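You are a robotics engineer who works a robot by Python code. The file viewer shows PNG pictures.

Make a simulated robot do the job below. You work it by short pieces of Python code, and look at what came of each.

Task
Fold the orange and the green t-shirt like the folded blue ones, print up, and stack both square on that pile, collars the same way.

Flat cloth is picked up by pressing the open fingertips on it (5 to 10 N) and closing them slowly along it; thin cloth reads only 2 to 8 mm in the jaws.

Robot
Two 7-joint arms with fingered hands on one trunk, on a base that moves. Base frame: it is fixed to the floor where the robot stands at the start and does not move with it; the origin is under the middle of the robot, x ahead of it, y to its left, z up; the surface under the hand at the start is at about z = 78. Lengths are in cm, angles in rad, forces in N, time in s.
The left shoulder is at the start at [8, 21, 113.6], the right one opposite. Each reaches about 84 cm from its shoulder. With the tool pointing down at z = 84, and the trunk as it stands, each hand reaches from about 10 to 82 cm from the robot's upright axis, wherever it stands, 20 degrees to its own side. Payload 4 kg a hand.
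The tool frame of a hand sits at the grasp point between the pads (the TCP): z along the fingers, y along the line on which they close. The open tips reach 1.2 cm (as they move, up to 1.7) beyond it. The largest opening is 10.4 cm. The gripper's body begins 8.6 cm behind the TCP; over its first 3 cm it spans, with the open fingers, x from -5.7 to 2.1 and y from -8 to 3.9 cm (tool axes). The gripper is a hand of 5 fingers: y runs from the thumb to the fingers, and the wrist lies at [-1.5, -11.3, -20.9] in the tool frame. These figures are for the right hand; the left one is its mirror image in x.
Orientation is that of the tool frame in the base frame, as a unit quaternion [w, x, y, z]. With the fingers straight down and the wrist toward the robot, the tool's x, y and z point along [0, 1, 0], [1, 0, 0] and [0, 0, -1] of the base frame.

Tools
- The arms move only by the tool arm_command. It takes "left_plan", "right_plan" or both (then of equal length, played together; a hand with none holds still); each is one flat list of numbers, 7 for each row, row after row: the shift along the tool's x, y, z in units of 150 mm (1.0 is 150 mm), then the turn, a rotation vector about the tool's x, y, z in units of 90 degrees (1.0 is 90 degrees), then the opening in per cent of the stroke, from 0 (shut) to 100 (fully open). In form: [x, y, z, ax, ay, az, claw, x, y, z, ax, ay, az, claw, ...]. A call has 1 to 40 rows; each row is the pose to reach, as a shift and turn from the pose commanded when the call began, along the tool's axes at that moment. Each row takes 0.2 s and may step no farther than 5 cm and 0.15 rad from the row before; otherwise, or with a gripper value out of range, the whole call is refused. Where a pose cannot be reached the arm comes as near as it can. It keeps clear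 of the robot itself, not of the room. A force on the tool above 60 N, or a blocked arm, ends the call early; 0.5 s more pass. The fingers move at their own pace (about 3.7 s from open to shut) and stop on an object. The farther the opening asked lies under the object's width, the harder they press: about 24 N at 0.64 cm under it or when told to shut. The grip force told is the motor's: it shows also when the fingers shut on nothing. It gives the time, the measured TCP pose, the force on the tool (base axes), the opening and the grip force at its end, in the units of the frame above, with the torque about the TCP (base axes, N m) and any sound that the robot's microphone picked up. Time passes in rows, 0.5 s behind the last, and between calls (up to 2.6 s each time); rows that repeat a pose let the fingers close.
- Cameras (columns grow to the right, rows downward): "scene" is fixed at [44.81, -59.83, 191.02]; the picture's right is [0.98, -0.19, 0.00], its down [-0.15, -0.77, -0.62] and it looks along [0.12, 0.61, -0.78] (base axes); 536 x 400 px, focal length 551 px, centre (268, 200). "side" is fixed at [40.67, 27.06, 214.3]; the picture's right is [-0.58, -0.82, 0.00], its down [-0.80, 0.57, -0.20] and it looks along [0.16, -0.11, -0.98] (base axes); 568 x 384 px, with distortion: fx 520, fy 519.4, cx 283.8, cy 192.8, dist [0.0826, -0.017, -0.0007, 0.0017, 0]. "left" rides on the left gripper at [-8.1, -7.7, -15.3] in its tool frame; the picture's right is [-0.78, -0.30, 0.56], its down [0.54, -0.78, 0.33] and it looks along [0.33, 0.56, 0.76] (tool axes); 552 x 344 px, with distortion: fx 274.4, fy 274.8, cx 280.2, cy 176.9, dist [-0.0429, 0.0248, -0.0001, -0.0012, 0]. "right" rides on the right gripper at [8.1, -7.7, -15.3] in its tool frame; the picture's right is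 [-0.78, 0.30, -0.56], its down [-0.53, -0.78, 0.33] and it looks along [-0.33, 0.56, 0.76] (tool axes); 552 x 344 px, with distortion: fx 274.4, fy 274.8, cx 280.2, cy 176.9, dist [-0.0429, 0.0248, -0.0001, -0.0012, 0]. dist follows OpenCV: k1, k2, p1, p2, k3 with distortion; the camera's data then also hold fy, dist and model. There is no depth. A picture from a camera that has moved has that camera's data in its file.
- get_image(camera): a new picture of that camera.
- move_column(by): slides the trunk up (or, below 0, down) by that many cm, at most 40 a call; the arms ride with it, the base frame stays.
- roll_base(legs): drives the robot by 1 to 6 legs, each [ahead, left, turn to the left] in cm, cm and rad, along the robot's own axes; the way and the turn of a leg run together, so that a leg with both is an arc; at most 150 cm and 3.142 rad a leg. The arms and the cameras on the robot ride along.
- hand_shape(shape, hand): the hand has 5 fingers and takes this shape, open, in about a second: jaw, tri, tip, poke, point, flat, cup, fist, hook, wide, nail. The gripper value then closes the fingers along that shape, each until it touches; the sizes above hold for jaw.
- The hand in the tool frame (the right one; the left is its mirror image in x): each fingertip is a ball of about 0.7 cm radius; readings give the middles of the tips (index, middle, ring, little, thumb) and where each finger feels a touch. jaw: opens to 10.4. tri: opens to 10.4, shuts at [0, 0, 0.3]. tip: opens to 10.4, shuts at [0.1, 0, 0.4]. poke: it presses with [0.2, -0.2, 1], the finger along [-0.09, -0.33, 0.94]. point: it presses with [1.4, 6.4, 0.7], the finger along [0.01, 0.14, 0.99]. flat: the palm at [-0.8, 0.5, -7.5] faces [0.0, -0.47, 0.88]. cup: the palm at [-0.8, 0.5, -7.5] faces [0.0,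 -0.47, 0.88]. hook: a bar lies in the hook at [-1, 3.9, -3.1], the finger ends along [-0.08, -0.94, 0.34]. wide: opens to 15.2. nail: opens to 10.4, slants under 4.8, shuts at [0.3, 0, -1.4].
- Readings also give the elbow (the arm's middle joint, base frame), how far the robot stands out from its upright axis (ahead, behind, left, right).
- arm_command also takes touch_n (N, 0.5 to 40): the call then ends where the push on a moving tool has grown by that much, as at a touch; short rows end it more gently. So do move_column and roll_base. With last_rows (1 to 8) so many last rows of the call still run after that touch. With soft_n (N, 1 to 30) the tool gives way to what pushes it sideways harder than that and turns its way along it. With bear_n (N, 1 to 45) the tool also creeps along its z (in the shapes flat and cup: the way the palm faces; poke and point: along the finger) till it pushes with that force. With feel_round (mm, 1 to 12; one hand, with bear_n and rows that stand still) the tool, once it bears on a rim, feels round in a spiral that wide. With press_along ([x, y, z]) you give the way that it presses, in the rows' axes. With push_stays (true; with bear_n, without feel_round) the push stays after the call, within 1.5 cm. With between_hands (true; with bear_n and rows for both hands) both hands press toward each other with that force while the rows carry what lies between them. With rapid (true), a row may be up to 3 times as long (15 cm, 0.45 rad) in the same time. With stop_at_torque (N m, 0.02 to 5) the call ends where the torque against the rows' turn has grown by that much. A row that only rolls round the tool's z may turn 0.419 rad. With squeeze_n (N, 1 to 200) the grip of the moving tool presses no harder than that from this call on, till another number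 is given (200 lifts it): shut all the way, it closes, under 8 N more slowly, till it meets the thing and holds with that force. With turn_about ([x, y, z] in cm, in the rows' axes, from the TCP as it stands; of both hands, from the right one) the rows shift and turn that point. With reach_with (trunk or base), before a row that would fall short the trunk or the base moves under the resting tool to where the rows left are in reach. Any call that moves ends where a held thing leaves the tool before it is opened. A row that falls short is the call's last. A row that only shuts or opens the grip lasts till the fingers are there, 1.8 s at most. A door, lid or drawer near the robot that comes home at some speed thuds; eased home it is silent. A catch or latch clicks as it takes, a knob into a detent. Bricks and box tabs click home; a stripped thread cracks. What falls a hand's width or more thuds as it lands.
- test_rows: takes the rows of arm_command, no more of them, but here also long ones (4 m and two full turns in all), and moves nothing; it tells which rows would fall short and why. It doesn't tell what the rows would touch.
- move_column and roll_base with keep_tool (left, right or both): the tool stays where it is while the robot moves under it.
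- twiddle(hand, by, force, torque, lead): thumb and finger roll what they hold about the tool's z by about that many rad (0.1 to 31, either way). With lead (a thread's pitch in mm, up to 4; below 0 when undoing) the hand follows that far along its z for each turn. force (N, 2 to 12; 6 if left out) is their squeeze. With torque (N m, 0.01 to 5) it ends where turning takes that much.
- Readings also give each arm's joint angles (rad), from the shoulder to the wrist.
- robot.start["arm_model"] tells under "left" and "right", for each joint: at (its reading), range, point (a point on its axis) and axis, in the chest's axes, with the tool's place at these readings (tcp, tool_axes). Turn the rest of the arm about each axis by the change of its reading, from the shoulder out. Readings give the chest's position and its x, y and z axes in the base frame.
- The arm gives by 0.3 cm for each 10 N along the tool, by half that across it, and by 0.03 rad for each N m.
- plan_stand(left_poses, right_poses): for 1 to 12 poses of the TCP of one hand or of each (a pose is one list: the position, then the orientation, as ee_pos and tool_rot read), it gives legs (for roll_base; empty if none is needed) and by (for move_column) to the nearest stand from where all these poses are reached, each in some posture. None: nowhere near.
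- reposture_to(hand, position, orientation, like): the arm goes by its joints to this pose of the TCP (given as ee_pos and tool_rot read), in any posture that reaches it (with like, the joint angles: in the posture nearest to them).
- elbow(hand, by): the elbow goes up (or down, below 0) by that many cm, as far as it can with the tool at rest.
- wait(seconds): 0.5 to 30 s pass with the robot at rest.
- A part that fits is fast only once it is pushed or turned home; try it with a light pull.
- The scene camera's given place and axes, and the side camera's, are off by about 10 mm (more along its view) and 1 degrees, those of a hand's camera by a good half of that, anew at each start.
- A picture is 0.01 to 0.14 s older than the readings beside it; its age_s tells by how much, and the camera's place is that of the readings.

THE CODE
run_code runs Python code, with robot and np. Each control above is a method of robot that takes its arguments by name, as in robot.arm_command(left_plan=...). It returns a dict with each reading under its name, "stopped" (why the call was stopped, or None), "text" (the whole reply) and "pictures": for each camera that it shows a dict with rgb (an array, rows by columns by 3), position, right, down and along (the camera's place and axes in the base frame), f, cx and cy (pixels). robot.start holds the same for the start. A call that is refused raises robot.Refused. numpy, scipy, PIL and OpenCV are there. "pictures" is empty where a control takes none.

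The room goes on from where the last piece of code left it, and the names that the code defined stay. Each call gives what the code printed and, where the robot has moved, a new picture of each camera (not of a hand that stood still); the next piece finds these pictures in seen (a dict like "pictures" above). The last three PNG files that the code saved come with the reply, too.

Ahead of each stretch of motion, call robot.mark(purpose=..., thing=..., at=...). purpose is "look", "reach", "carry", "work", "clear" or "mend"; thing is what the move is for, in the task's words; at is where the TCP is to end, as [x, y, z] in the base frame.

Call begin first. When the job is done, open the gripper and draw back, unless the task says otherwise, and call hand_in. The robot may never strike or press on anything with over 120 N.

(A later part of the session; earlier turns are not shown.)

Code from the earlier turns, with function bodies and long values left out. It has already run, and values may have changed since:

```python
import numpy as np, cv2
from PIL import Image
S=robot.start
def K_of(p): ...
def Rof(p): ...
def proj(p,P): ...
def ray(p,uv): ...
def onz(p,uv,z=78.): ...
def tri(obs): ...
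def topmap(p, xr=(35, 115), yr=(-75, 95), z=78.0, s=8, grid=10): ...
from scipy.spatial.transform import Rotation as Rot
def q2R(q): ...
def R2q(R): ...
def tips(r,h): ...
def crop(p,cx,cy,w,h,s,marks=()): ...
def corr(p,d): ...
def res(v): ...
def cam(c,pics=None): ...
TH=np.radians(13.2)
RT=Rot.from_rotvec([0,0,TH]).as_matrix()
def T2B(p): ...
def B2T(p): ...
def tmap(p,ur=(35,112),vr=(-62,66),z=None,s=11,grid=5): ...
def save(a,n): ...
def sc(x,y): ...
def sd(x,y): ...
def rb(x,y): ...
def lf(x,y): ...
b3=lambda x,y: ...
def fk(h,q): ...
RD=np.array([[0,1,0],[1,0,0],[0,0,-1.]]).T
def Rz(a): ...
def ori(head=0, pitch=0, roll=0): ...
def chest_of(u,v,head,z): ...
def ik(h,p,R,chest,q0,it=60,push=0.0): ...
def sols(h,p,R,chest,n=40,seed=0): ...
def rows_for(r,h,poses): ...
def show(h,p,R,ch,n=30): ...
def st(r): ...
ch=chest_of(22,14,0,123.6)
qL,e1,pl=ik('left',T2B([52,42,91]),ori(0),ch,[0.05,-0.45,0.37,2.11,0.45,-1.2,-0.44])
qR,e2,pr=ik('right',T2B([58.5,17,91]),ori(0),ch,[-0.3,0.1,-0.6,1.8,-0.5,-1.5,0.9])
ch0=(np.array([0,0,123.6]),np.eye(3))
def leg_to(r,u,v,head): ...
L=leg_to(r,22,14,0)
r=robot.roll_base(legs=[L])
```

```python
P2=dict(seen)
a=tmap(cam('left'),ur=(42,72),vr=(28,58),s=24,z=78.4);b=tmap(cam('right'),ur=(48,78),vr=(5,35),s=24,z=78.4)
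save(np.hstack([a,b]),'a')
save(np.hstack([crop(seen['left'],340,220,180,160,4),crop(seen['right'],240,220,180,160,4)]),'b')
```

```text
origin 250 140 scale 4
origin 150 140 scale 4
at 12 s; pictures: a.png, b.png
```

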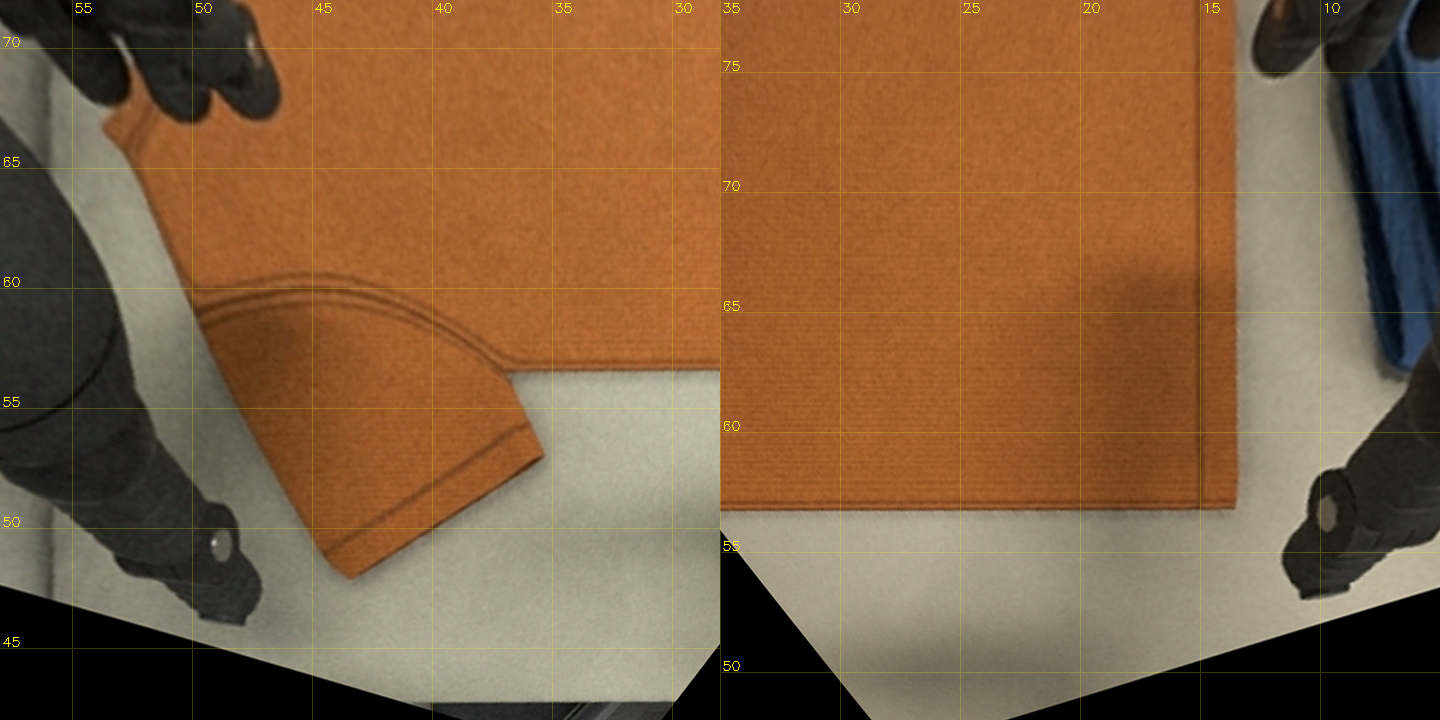

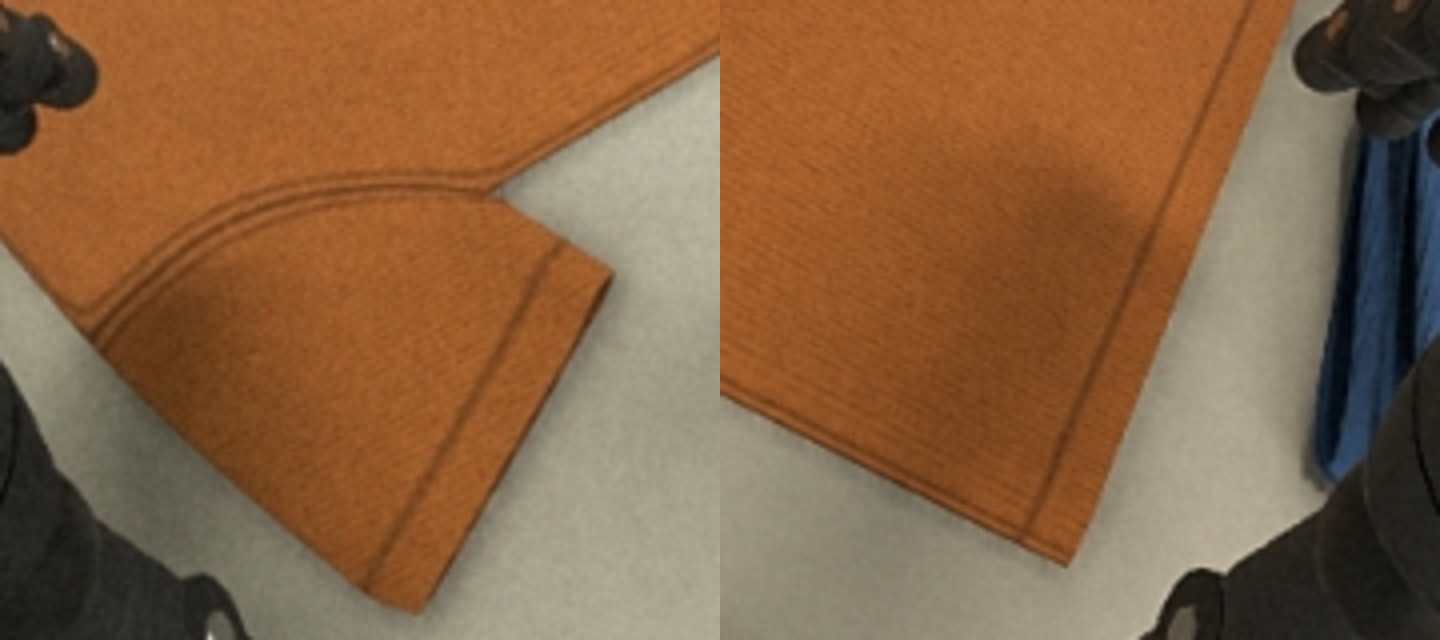

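```python
from scipy.spatial.transform import Slerp
def cur(r,h): return np.array(r[h+'_ee_pos']),q2R(r[h+'_tool_rot'])
def ease(s): return s*s*(3-2*s)
def line(p0,R0,o0,p1,R1,o1,n,e=True):
    sl=Slerp([0,1],Rot.from_matrix([R0,R1]));out=[]
    for i in range(1,n+1):
        s=i/n;t=ease(s) if e else s
        out.append((p0+(p1-p0)*t,sl(t).as_matrix(),o0+(o1-o0)*s))
    return out
def go(L=None,Rr=None,**kw):
    global r
    a={}
    if L is not None:a['left_plan']=rows_for(r,'left',L)
    if Rr is not None:a['right_plan']=rows_for(r,'right',Rr)
    r=robot.arm_command(**a,**kw); return r
def still(h,os):
    p,R=cur(r,h);return [(p,R,o) for o in os]
def tipinfo():
    for h in('left','right'):
        print(h,'tips',r[h+'_fingertips'],{k:v for k,v in r.items() if k.startswith(h) and 'touch' in k})
go(line(*cur(r,'left'),90,T2B([51.5,43,81.3]),ori(0),30,12),line(*cur(r,'right'),90,T2B([59.2,16.8,81.3]),ori(0),30,12));st(r);tipinfo()
go(still('left',[30]*6),still('right',[30]*6),bear_n=7);st(r);tipinfo();print(r['text'])
```

```text
stopped: None t 14.9
left [51.44 42.96 81.38] head/pitch/roll [ 0.1 -0.2  0. ] open 2.86 grip 0.1 F [0.2 1.2 0.4] elbow [13. 32. 99.] q [ 0.1  -0.56  0.38  2.14  0.49 -1.03 -0.5 ]
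right [59.16 16.76 81.34] head/pitch/roll [-0.1 -0.1 -0.1] open 3.0 grip 0.1 F [-2.6 -0.  -0.3] elbow [31. -8. 94.] q [-0.32  0.06 -0.6   1.75 -0.48 -1.41  0.92]
base [22.06 14.17] 0.3 chest z 123.6
left tips [[-0.59, 1.83, 0.34], [1.07, 2.28, 0.32], [2.72, 2.29, -0.03], [4.27, 2.51, -1.19], [-0.08, -1.44, 0.12]] {}
right tips [[0.58, 2.01, 0.39], [-1.12, 2.41, 0.36], [-2.72, 2.34, -0.01], [-4.36, 2.52, -1.21], [-0.04, -1.7, 0.1]] {}
stopped: None t 16.5
left [51.46 42.93 79.71] head/pitch/roll [ 0.1 -0.2  0. ] open 3.17 grip 0.1 F [-0.   0.4  0.5] elbow [13. 32. 99.] q [ 0.1  -0.56  0.36  2.09  0.49 -0.97 -0.52]
right [59.11 16.77 79.98] head/pitch/roll [-0.1 -0.1 -0.1] open 3.1 grip 0.2 F [-1.2 -1.4  0.8] elbow [30. -8. 94.] q [-0.32  0.05 -0.6   1.71 -0.49 -1.36  0.94]
base [22.06 14.17] 0.3 chest z 123.6
left tips [[-0.63, 2.18, 0.47], [1.07, 2.31, 0.41], [2.72, 2.29, -0.03], [4.27, 2.51, -1.19], [0.01, -2.26, 0.33]] {}
right tips [[0.56, 2.36, 0.44], [-1.06, 2.3, 0.41], [-2.72, 2.34, -0.01], [-4.36, 2.52, -1.21], [-0.14, -2.26, 0.27]] {}
time_s: 16.5
left_ee_pos: [40.3, 53.55, 79.71]
left_tool_rot: [-0.001, 0.62, 0.784, -0.001]
left_wrist_force: [-0.1, 0.4, 0.5]
left_mean force: [0.19, 0.83, 0.38]
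left_wrist_torque: [-0.2, -0.07, 0.04]
left_opening: 3.17
left_finger_force: 0.1
left_shape: jaw
left_fingertips: [[-0.63, 2.18, 0.47], [1.07, 2.31, 0.41], [2.72, 2.29, -0.03], [4.27, 2.51, -1.19], [0.01, -2.26, 0.33]]
left_joint angles: [0.103, -0.565, 0.361, 2.087, 0.49, -0.972, -0.515]
left_elbow: [4.8, 34.4, 99.3]
right_ee_pos: [53.72, 29.83, 79.98]
right_tool_rot: [0.0, 0.622, 0.783, -0.001]
right_wrist_force: [-0.9, -1.6, 0.8]
right_mean force: [-1.59, -1.41, 0.67]
right_wrist_torque: [0.33, 0.09, -0.12]
right_opening: 3.1
right_finger_force: 0.2
right_shape: jaw
right_fingertips: [[0.56, 2.36, 0.44], [-1.06, 2.3, 0.41], [-2.72, 2.34, -0.01], [-4.36, 2.52, -1.21], [-0.14, -2.26, 0.27]]
right_joint angles: [-0.321, 0.047, -0.6, 1.714, -0.49, -1.363, 0.939]
right_elbow: [31.4, -1.0, 93.6]
left joints allow a turn about the tool's z of: [1.222, -0.349]
right joints allow a turn about the tool's z of: [1.047, -4.189]
trunk travel left (down, up): [-61.1, 22.9]
robot x, y, heading: [18.24, 18.83, 0.236]
stands out: [43.0, 27.0, 35.0, 29.0]
chest position: [18.4, 18.76, 123.6]
chest axes: [[0.9723, 0.2338, -0.0009], [-0.2338, 0.9723, -0.0006], [0.0007, 0.0007, 1.0]]
at 17 s; pictures: scene, right, left, side
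```

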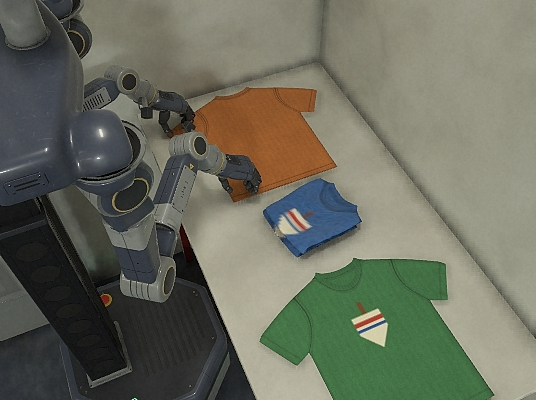

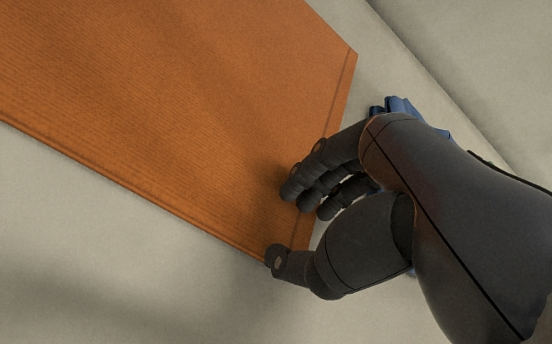

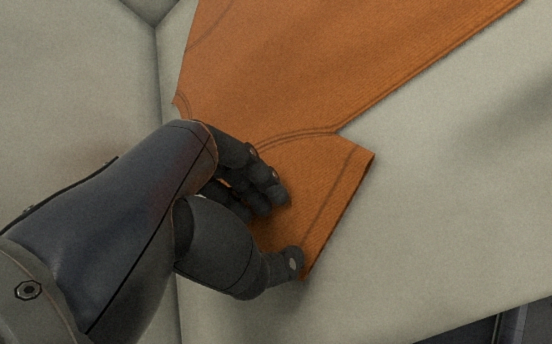

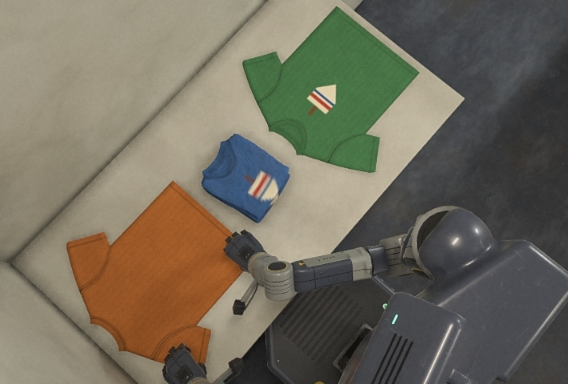

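```python
go(still('left',[30]*8),still('right',[30]*8),bear_n=7);st(r);tipinfo();print([l for l in r['text'].split('\n') if 'touch' in l or 'mean' in l or 'bear' in l])
save(np.hstack([crop(seen['left'],280,220,180,160,4),crop(seen['right'],290,220,180,160,4)]),'b')
```

```text
stopped: None t 18.6
left [51.48 42.94 79.34] head/pitch/roll [0.2 0.2 0.1] open 2.95 grip 0.1 F [0.3 1.6 7.3] elbow [12. 32. 99.] q [ 0.1  -0.57  0.36  2.07  0.49 -0.95 -0.52]
right [59.14 16.73 79.27] head/pitch/roll [-0.1  0.4 -0.1] open 3.17 grip 0.0 F [-1.7 -1.5  7.6] elbow [30. -8. 94.] q [-0.32  0.04 -0.6   1.7  -0.5  -1.33  0.95]
base [22.06 14.17] 0.3 chest z 123.61
left tips [[-0.63, 2.18, 0.47], [1.07, 2.31, 0.41], [2.72, 2.29, -0.03], [4.27, 2.51, -1.19], [0.01, -2.26, 0.33]] {}
right tips [[0.63, 2.24, 0.43], [-1.06, 2.18, 0.42], [-2.72, 2.34, -0.01], [-4.36, 2.52, -1.21], [0.06, -2.41, 0.29]] {}
['left_mean force: [-0.1, 1.17, 5.87]', 'right_mean force: [-1.25, -1.64, 4.39]']
origin 190 140 scale 4
origin 200 140 scale 4
at 19 s; pictures: scene, right, left, side, b.png
```

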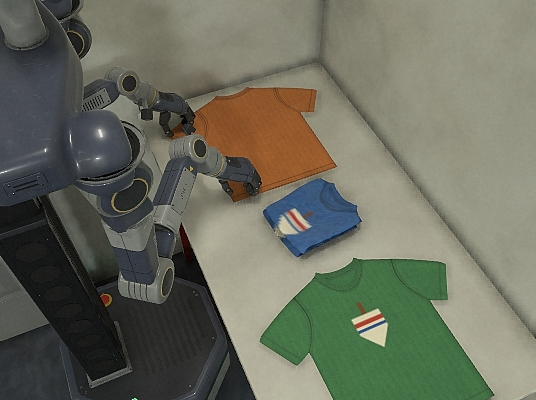

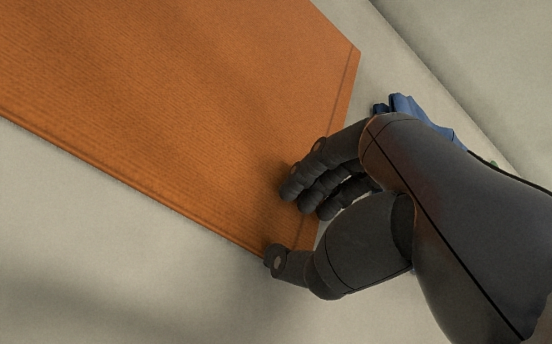

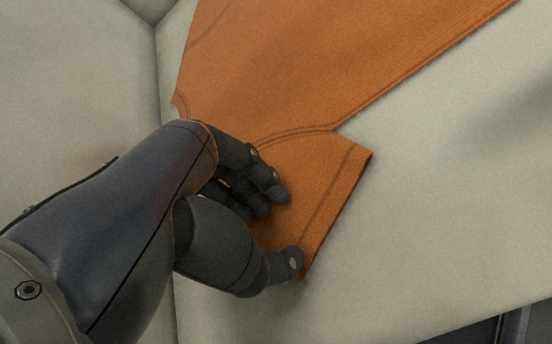

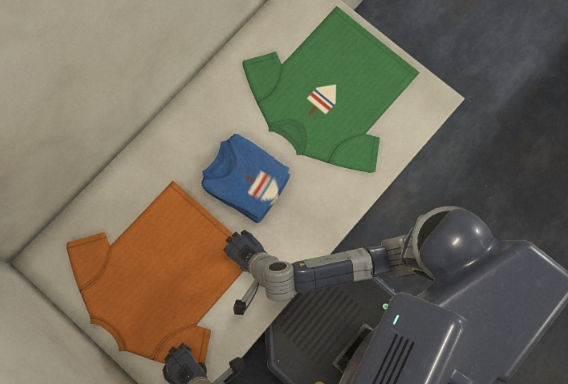

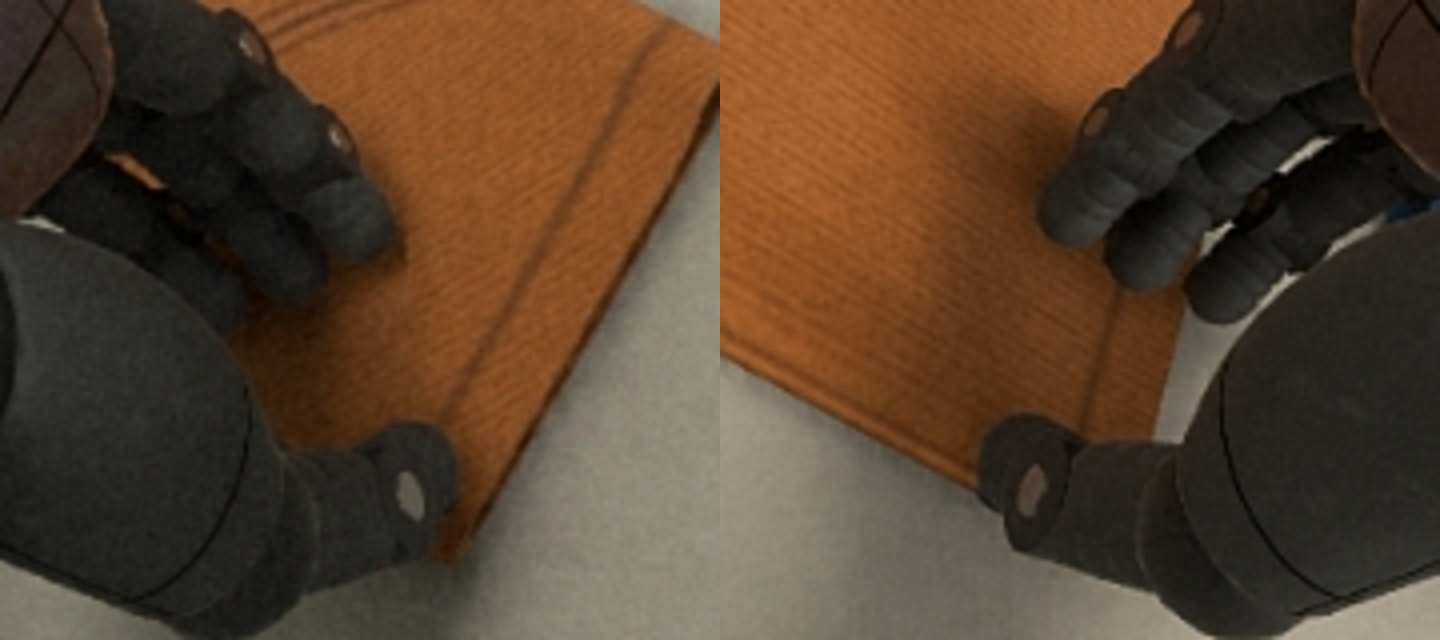

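```python
CL=[26,22,18,14,10,5,0,0,0]
go(still('left',CL),still('right',CL),bear_n=7);st(r);tipinfo();print([l for l in r['text'].split('\n') if 'touch' in l or 'mean' in l or 'bear' in l])
def hands(n='b'): save(np.hstack([crop(seen['left'],280,210,180,160,4),crop(seen['right'],280,210,180,160,4)]),n)
hands()
```

```text
stopped: None t 22.3
left [51.46 42.84 79.22] head/pitch/roll [ 0.1  0.3 -0. ] open 0.6 grip 24.2 F [0.9 0.1 6.8] elbow [12. 32. 99.] q [ 0.1  -0.57  0.36  2.07  0.5  -0.95 -0.53]
right [59.18 16.7  79.22] head/pitch/roll [-0.2  0.4  0. ] open 0.58 grip 23.9 F [-1.5 -1.8  9. ] elbow [30. -8. 94.] q [-0.32  0.04 -0.6   1.69 -0.5  -1.33  0.95]
base [22.06 14.17] 0.3 chest z 123.61
left tips [[-0.46, 1.15, 0.25], [1.06, 0.83, 0.27], [2.65, 0.65, 0.05], [4.3, 0.77, -1.19], [0.06, 0.02, -0.01]] {}
right tips [[0.73, 0.9, 0.38], [-1.17, 0.84, 0.28], [-2.73, 0.61, 0.03], [-4.14, 0.74, -1.27], [0.12, -0.49, 0.14]] {}
['left_mean force: [0.93, 1.32, 6.73]', 'right_mean force: [-2.27, -1.64, 6.75]']
origin 190 130 scale 4
origin 190 130 scale 4
at 22 s; pictures: scene, right, left, side, b.png
```

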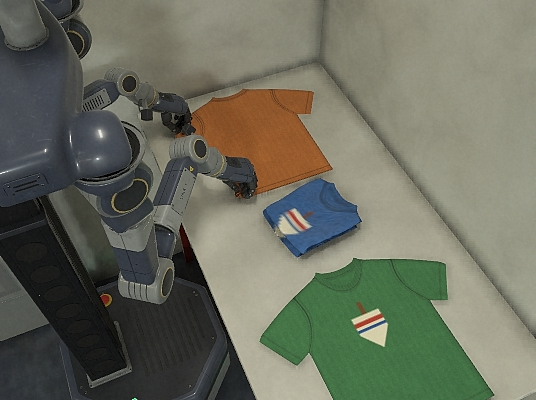

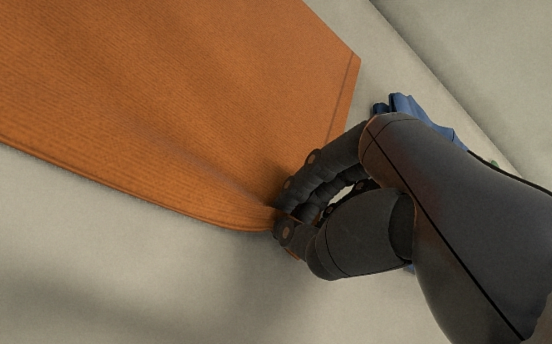

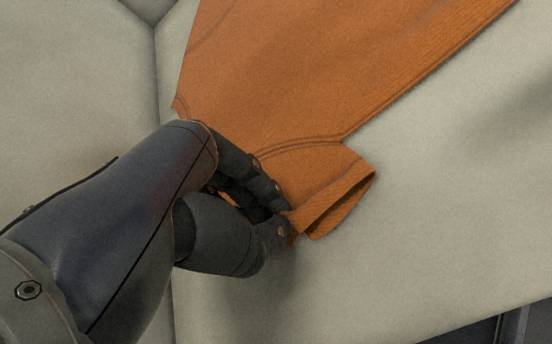

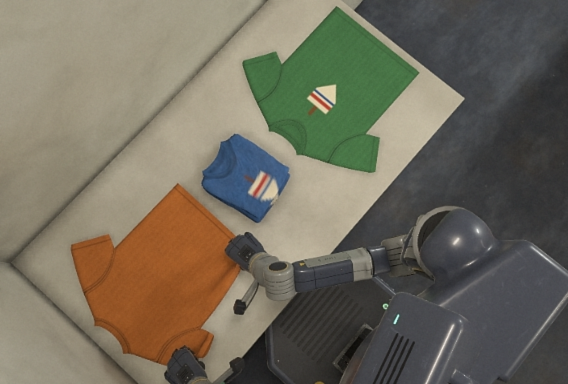

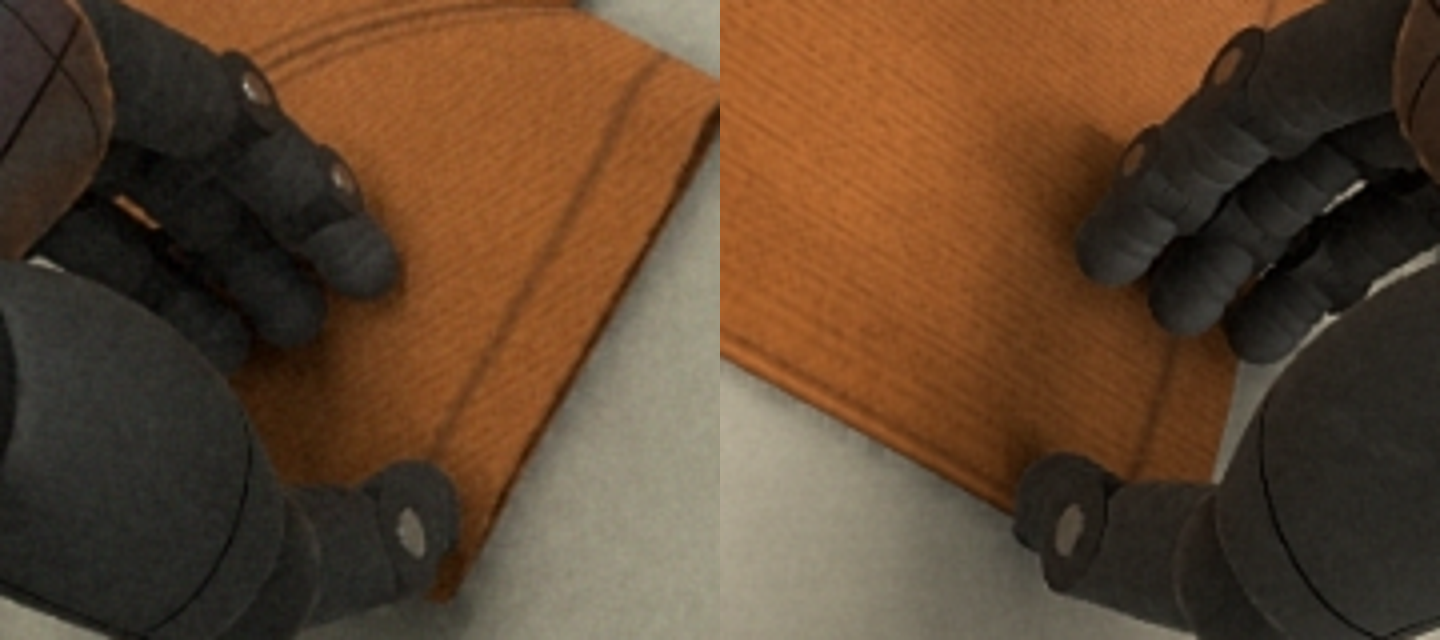

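```python
ZT=78.3
print({k:list(v.keys())[:1] for k,v in r['pictures'].items()})
hands()
save(np.hstack([tmap(cam('side'),ur=(42,100),vr=(8,58),s=14),tmap(cam('scene'),ur=(42,100),vr=(8,58),s=14)]),'a')
```

```text
{}
origin 190 130 scale 4
origin 190 130 scale 4
at 22 s; pictures: b.png, a.png
```

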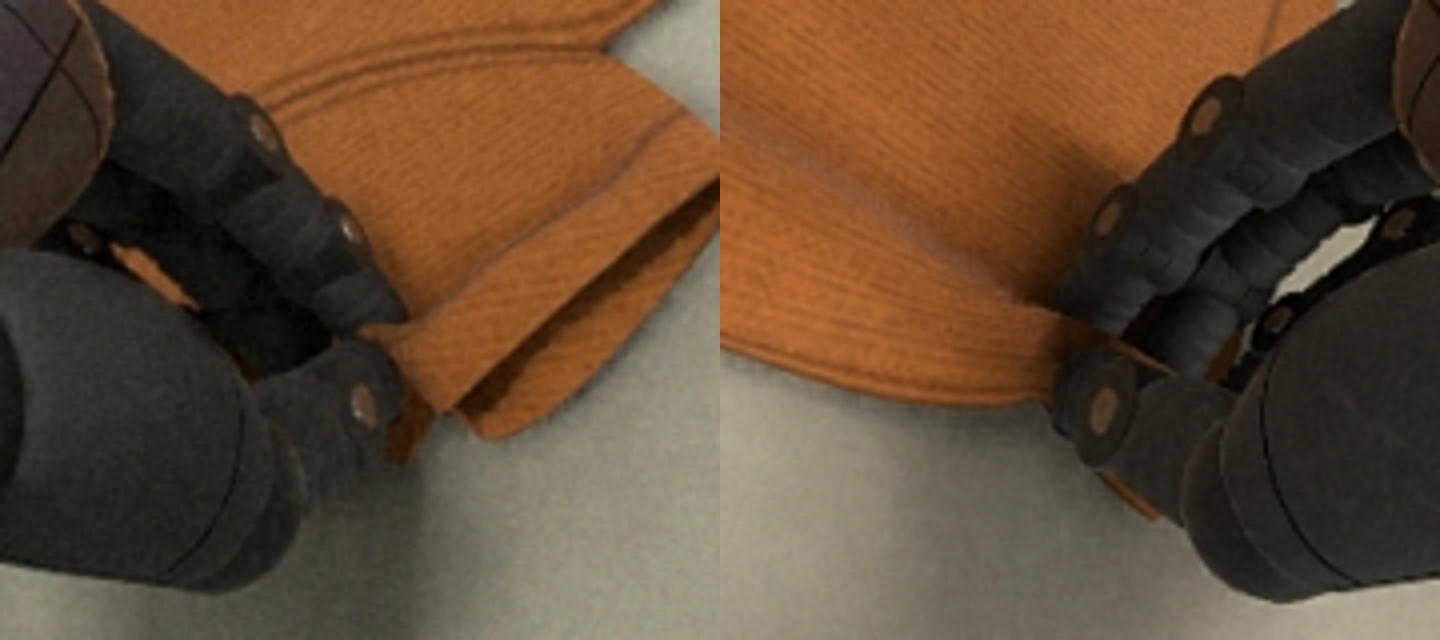

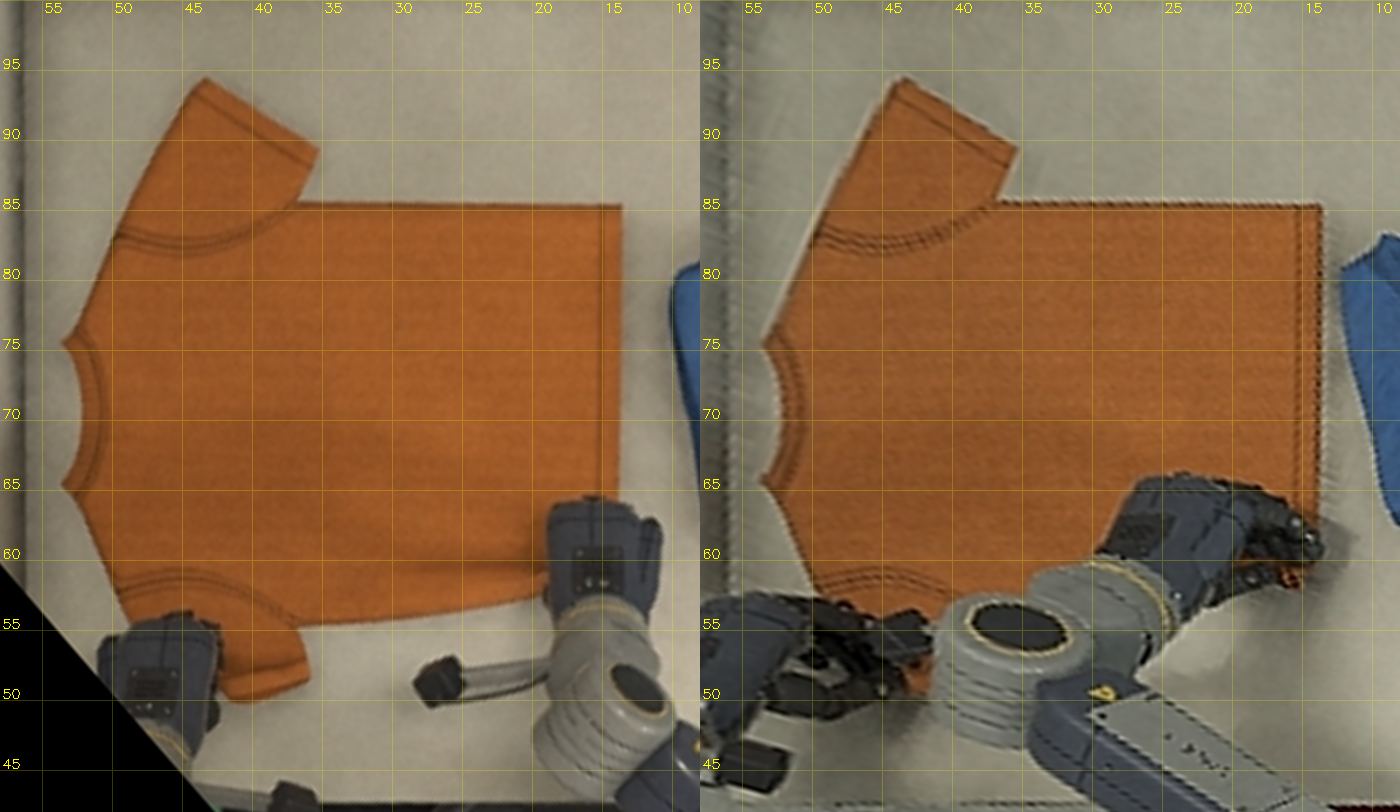

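```python
def arc(h,p1,hgt,R1,n,o=0):
    p0,R0=cur(r,h);p1=T2B(p1);sl=Slerp([0,1],Rot.from_matrix([R0,R1]));out=[]
    for i in range(1,n+1):
        s=i/n; s=.5*s+.5*ease(s); a=np.pi*s; t=(1-np.cos(a))/2
        p=p0+(p1-p0)*t; p[2]+=hgt*np.sin(a); out.append((p,sl(s).as_matrix(),o))
    return out
def test(L=None,Rr=None):
    a={}
    if L is not None:a['left_plan']=rows_for(r,'left',L)
    if Rr is not None:a['right_plan']=rows_for(r,'right',Rr)
    t=robot.test_rows(**a)['text']; t='\n'.join(l for l in t.split('\n') if 'fingertips' not in l); print(t); return t.startswith('every row')
L=arc('left',[72.3,43,81.3],8,ori(0,-20),16);Rr=arc('right',[65.2,16.7,81.2],2.8,ori(0,-20),16)
if test(L,Rr):
    robot.mark(purpose='work',thing='orange t-shirt',at=list(T2B([72.3,43,81.3])))
    go(L,Rr);st(r)
```

```text
every row is in reach
stopped: None t 26.4
left [72.34 43.07 80.85] head/pitch/roll [ -0.3 -20.4  -0.1] open 0.19 grip 24.6 F [-0.5 -0.7  1.4] elbow [42. 35. 96.] q [ 0.02  0.46  0.32  1.36 -0.04 -1.52 -0.33]
right [65.24 16.81 80.71] head/pitch/roll [  0.  -20.4   0.2] open 0.05 grip 23.9 F [ 0.1 -0.3  2.1] elbow [41. -5. 96.] q [-0.28  0.43 -0.45  1.42 -0.01 -1.58  0.73]
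base [22.06 14.17] 0.3 chest z 123.6
at 26 s; pictures: scene, right, left, side
```

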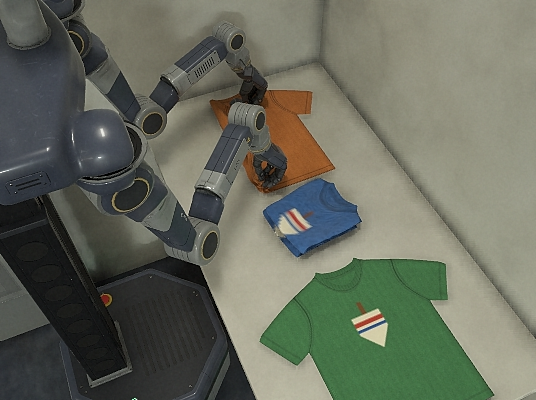

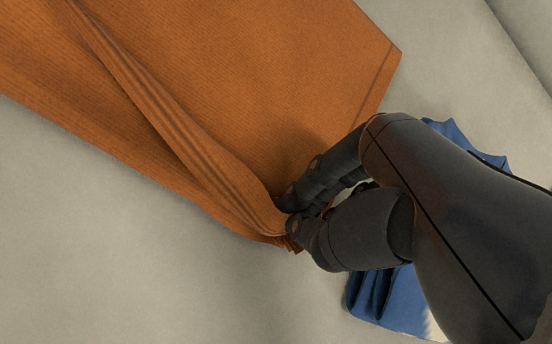

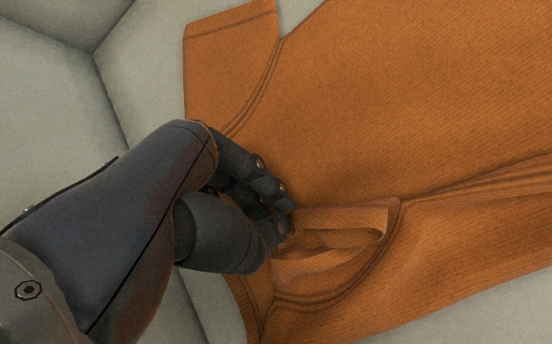

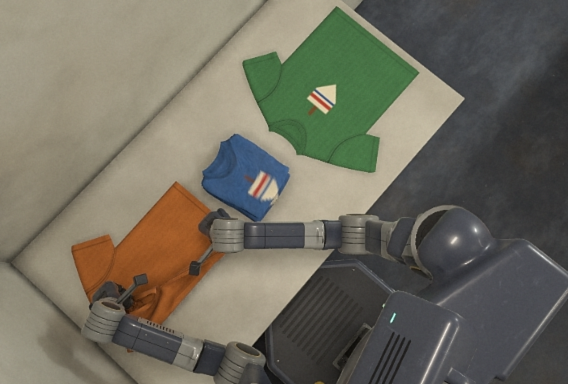

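```python
def big(c,s=3):
    im=Image.fromarray(seen[c]['rgb']); return np.array(im.resize((int(im.width*s),int(im.height*s)),Image.BICUBIC))
save(np.hstack([crop(seen['left'],350,240,240,200,3),crop(seen['right'],200,170,280,200,3)]),'b')
save(np.hstack([tmap(cam('side'),ur=(50,100),vr=(8,58),s=14),tmap(cam('scene'),ur=(50,100),vr=(8,58),s=14)]),'a')
save(np.hstack([tmap(cam('left'),ur=(50,100),vr=(8,58),s=14,z=78.6),tmap(cam('right'),ur=(50,100),vr=(8,58),s=14,z=78.6)]),'c')
tipinfo()
```

```text
origin 230 140 scale 3
origin 60 70 scale 3
left tips [[-0.79, 1.1, 0.43], [1.05, 0.6, 0.28], [2.66, 0.37, 0.01], [4.2, 0.6, -1.15], [-0.1, 0.1, -0.15]] {}
right tips [[0.42, 0.64, 0.43], [-1.17, 1.15, 0.65], [-2.67, 0.22, -0.04], [-4.14, 0.42, -1.2], [-0.38, 0.35, -0.09]] {}
at 26 s; pictures: b.png, a.png, c.png
```

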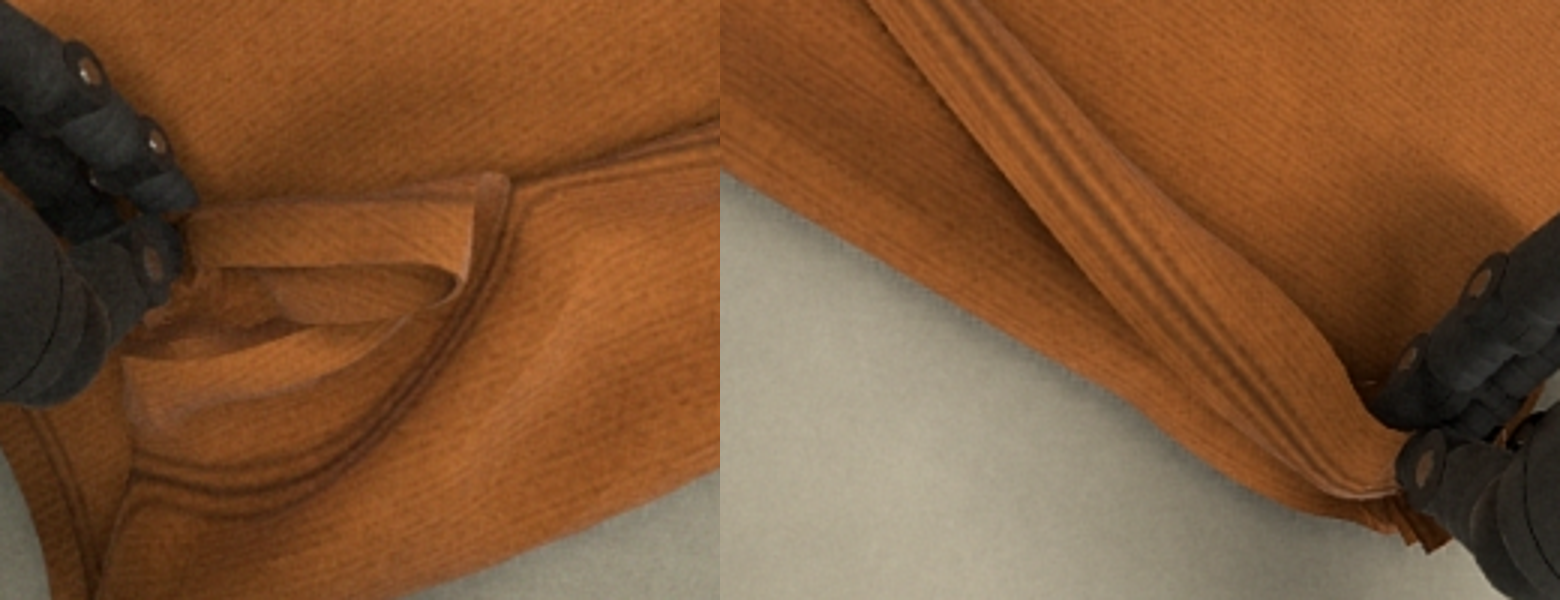

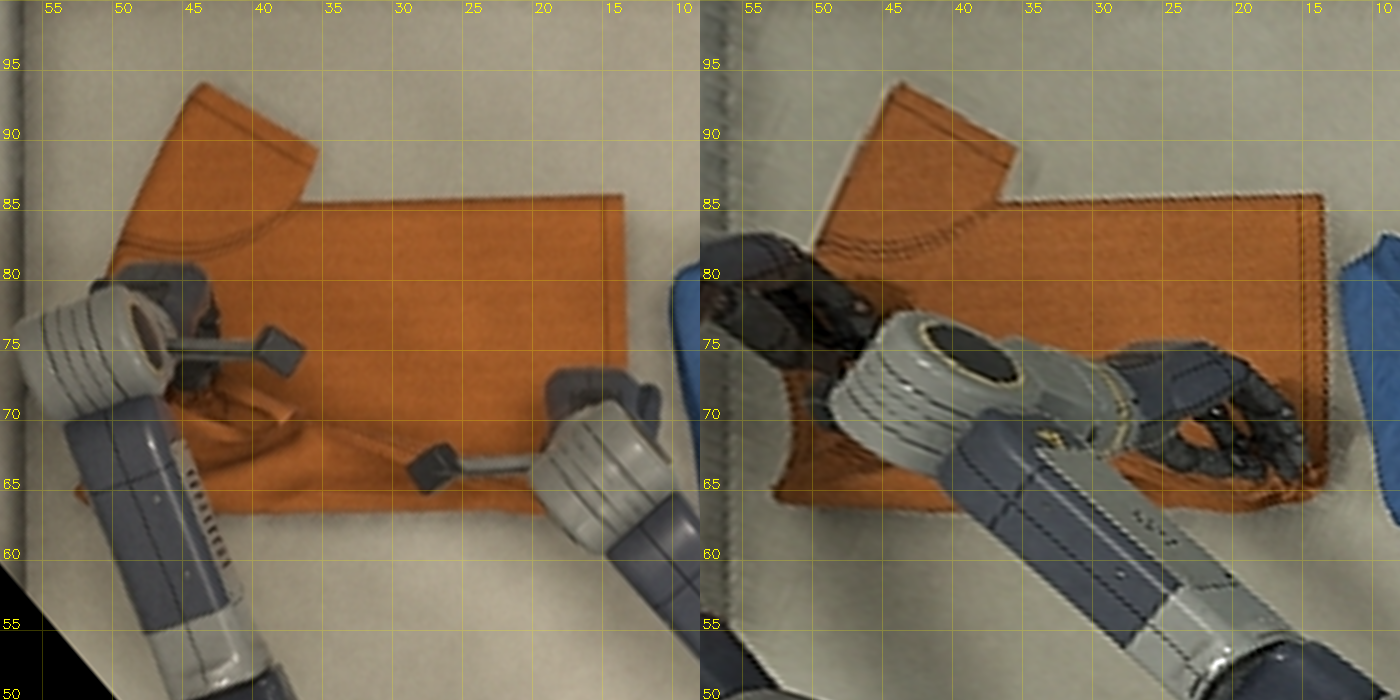

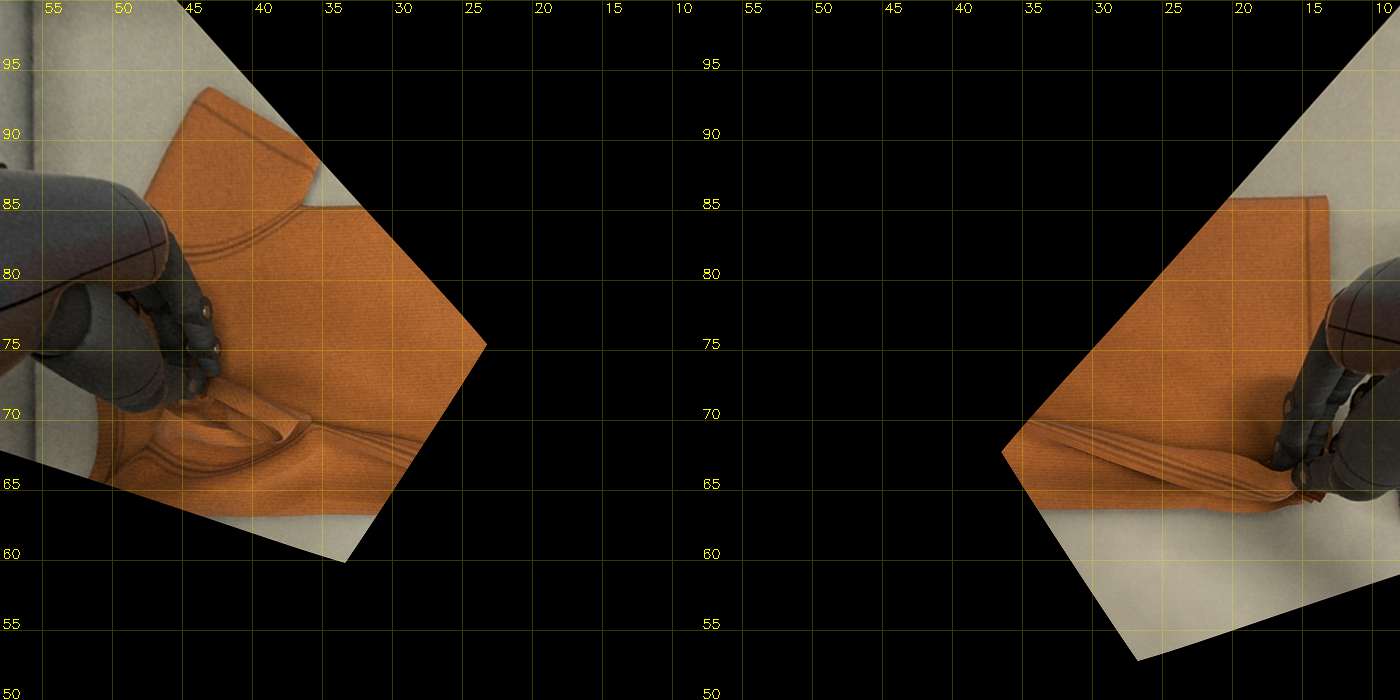

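```python
robot.mark(purpose='work',thing='orange t-shirt',at=list(T2B([74.6,43,80.9])))
L=line(*cur(r,'left'),8,T2B([74.6,43,80.9]),ori(0,3),36,7);Rr=line(*cur(r,'right'),8,T2B([67.6,16.8,80.9]),ori(0,3),36,7)
go(L,Rr);st(r);tipinfo()
```

```text
stopped: None t 28.3
left [74.61 43.04 80.95] head/pitch/roll [0.2 3.1 0.1] open 3.7 grip 0.2 F [-0.1 -1.9  0.8] elbow [35. 34. 94.] q [-0.01  0.22  0.35  1.55  0.17 -1.09 -0.38]
right [67.54 16.76 80.89] head/pitch/roll [ 0.1  3.1 -0.3] open 3.82 grip 0.1 F [-0.7 -0.3  0. ] elbow [35. -7. 94.] q [-0.27  0.23 -0.55  1.55 -0.41 -1.28  0.86]
base [22.06 14.17] 0.3 chest z 123.6
left tips [[-0.56, 2.67, 0.42], [1.09, 2.65, 0.39], [2.69, 2.64, -0.06], [4.32, 2.86, -1.21], [-0.01, -2.57, 0.31]] {}
right tips [[0.57, 2.63, 0.47], [-1.09, 2.58, 0.37], [-2.69, 2.63, -0.01], [-4.12, 2.81, -1.27], [-0.01, -2.66, 0.38]] {}
at 28 s; pictures: scene, right, left, side
```

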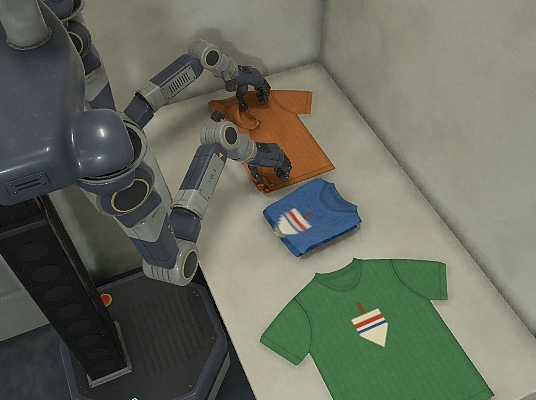

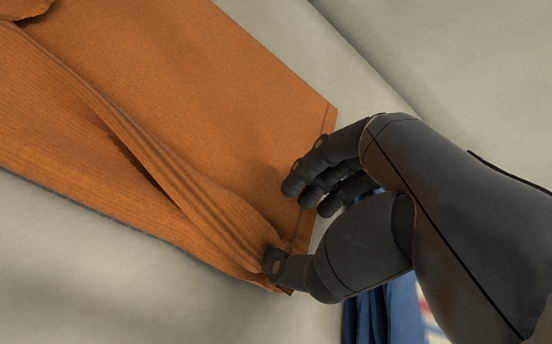

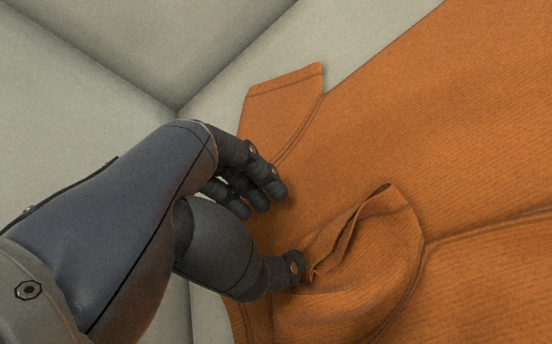

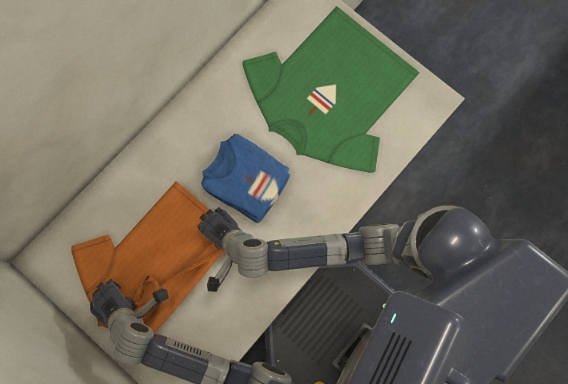

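```python
save(np.hstack([crop(seen['left'],340,250,200,180,4),crop(seen['right'],220,220,200,180,4)]),'b')
save(np.hstack([crop(seen['scene'],265,145,140,120,6),crop(seen['side'],160,270,140,120,6)]),'a')
```

```text
origin 240 160 scale 4
origin 120 130 scale 4
origin 195 85 scale 6
origin 90 210 scale 6
at 28 s; pictures: b.png, a.png
```

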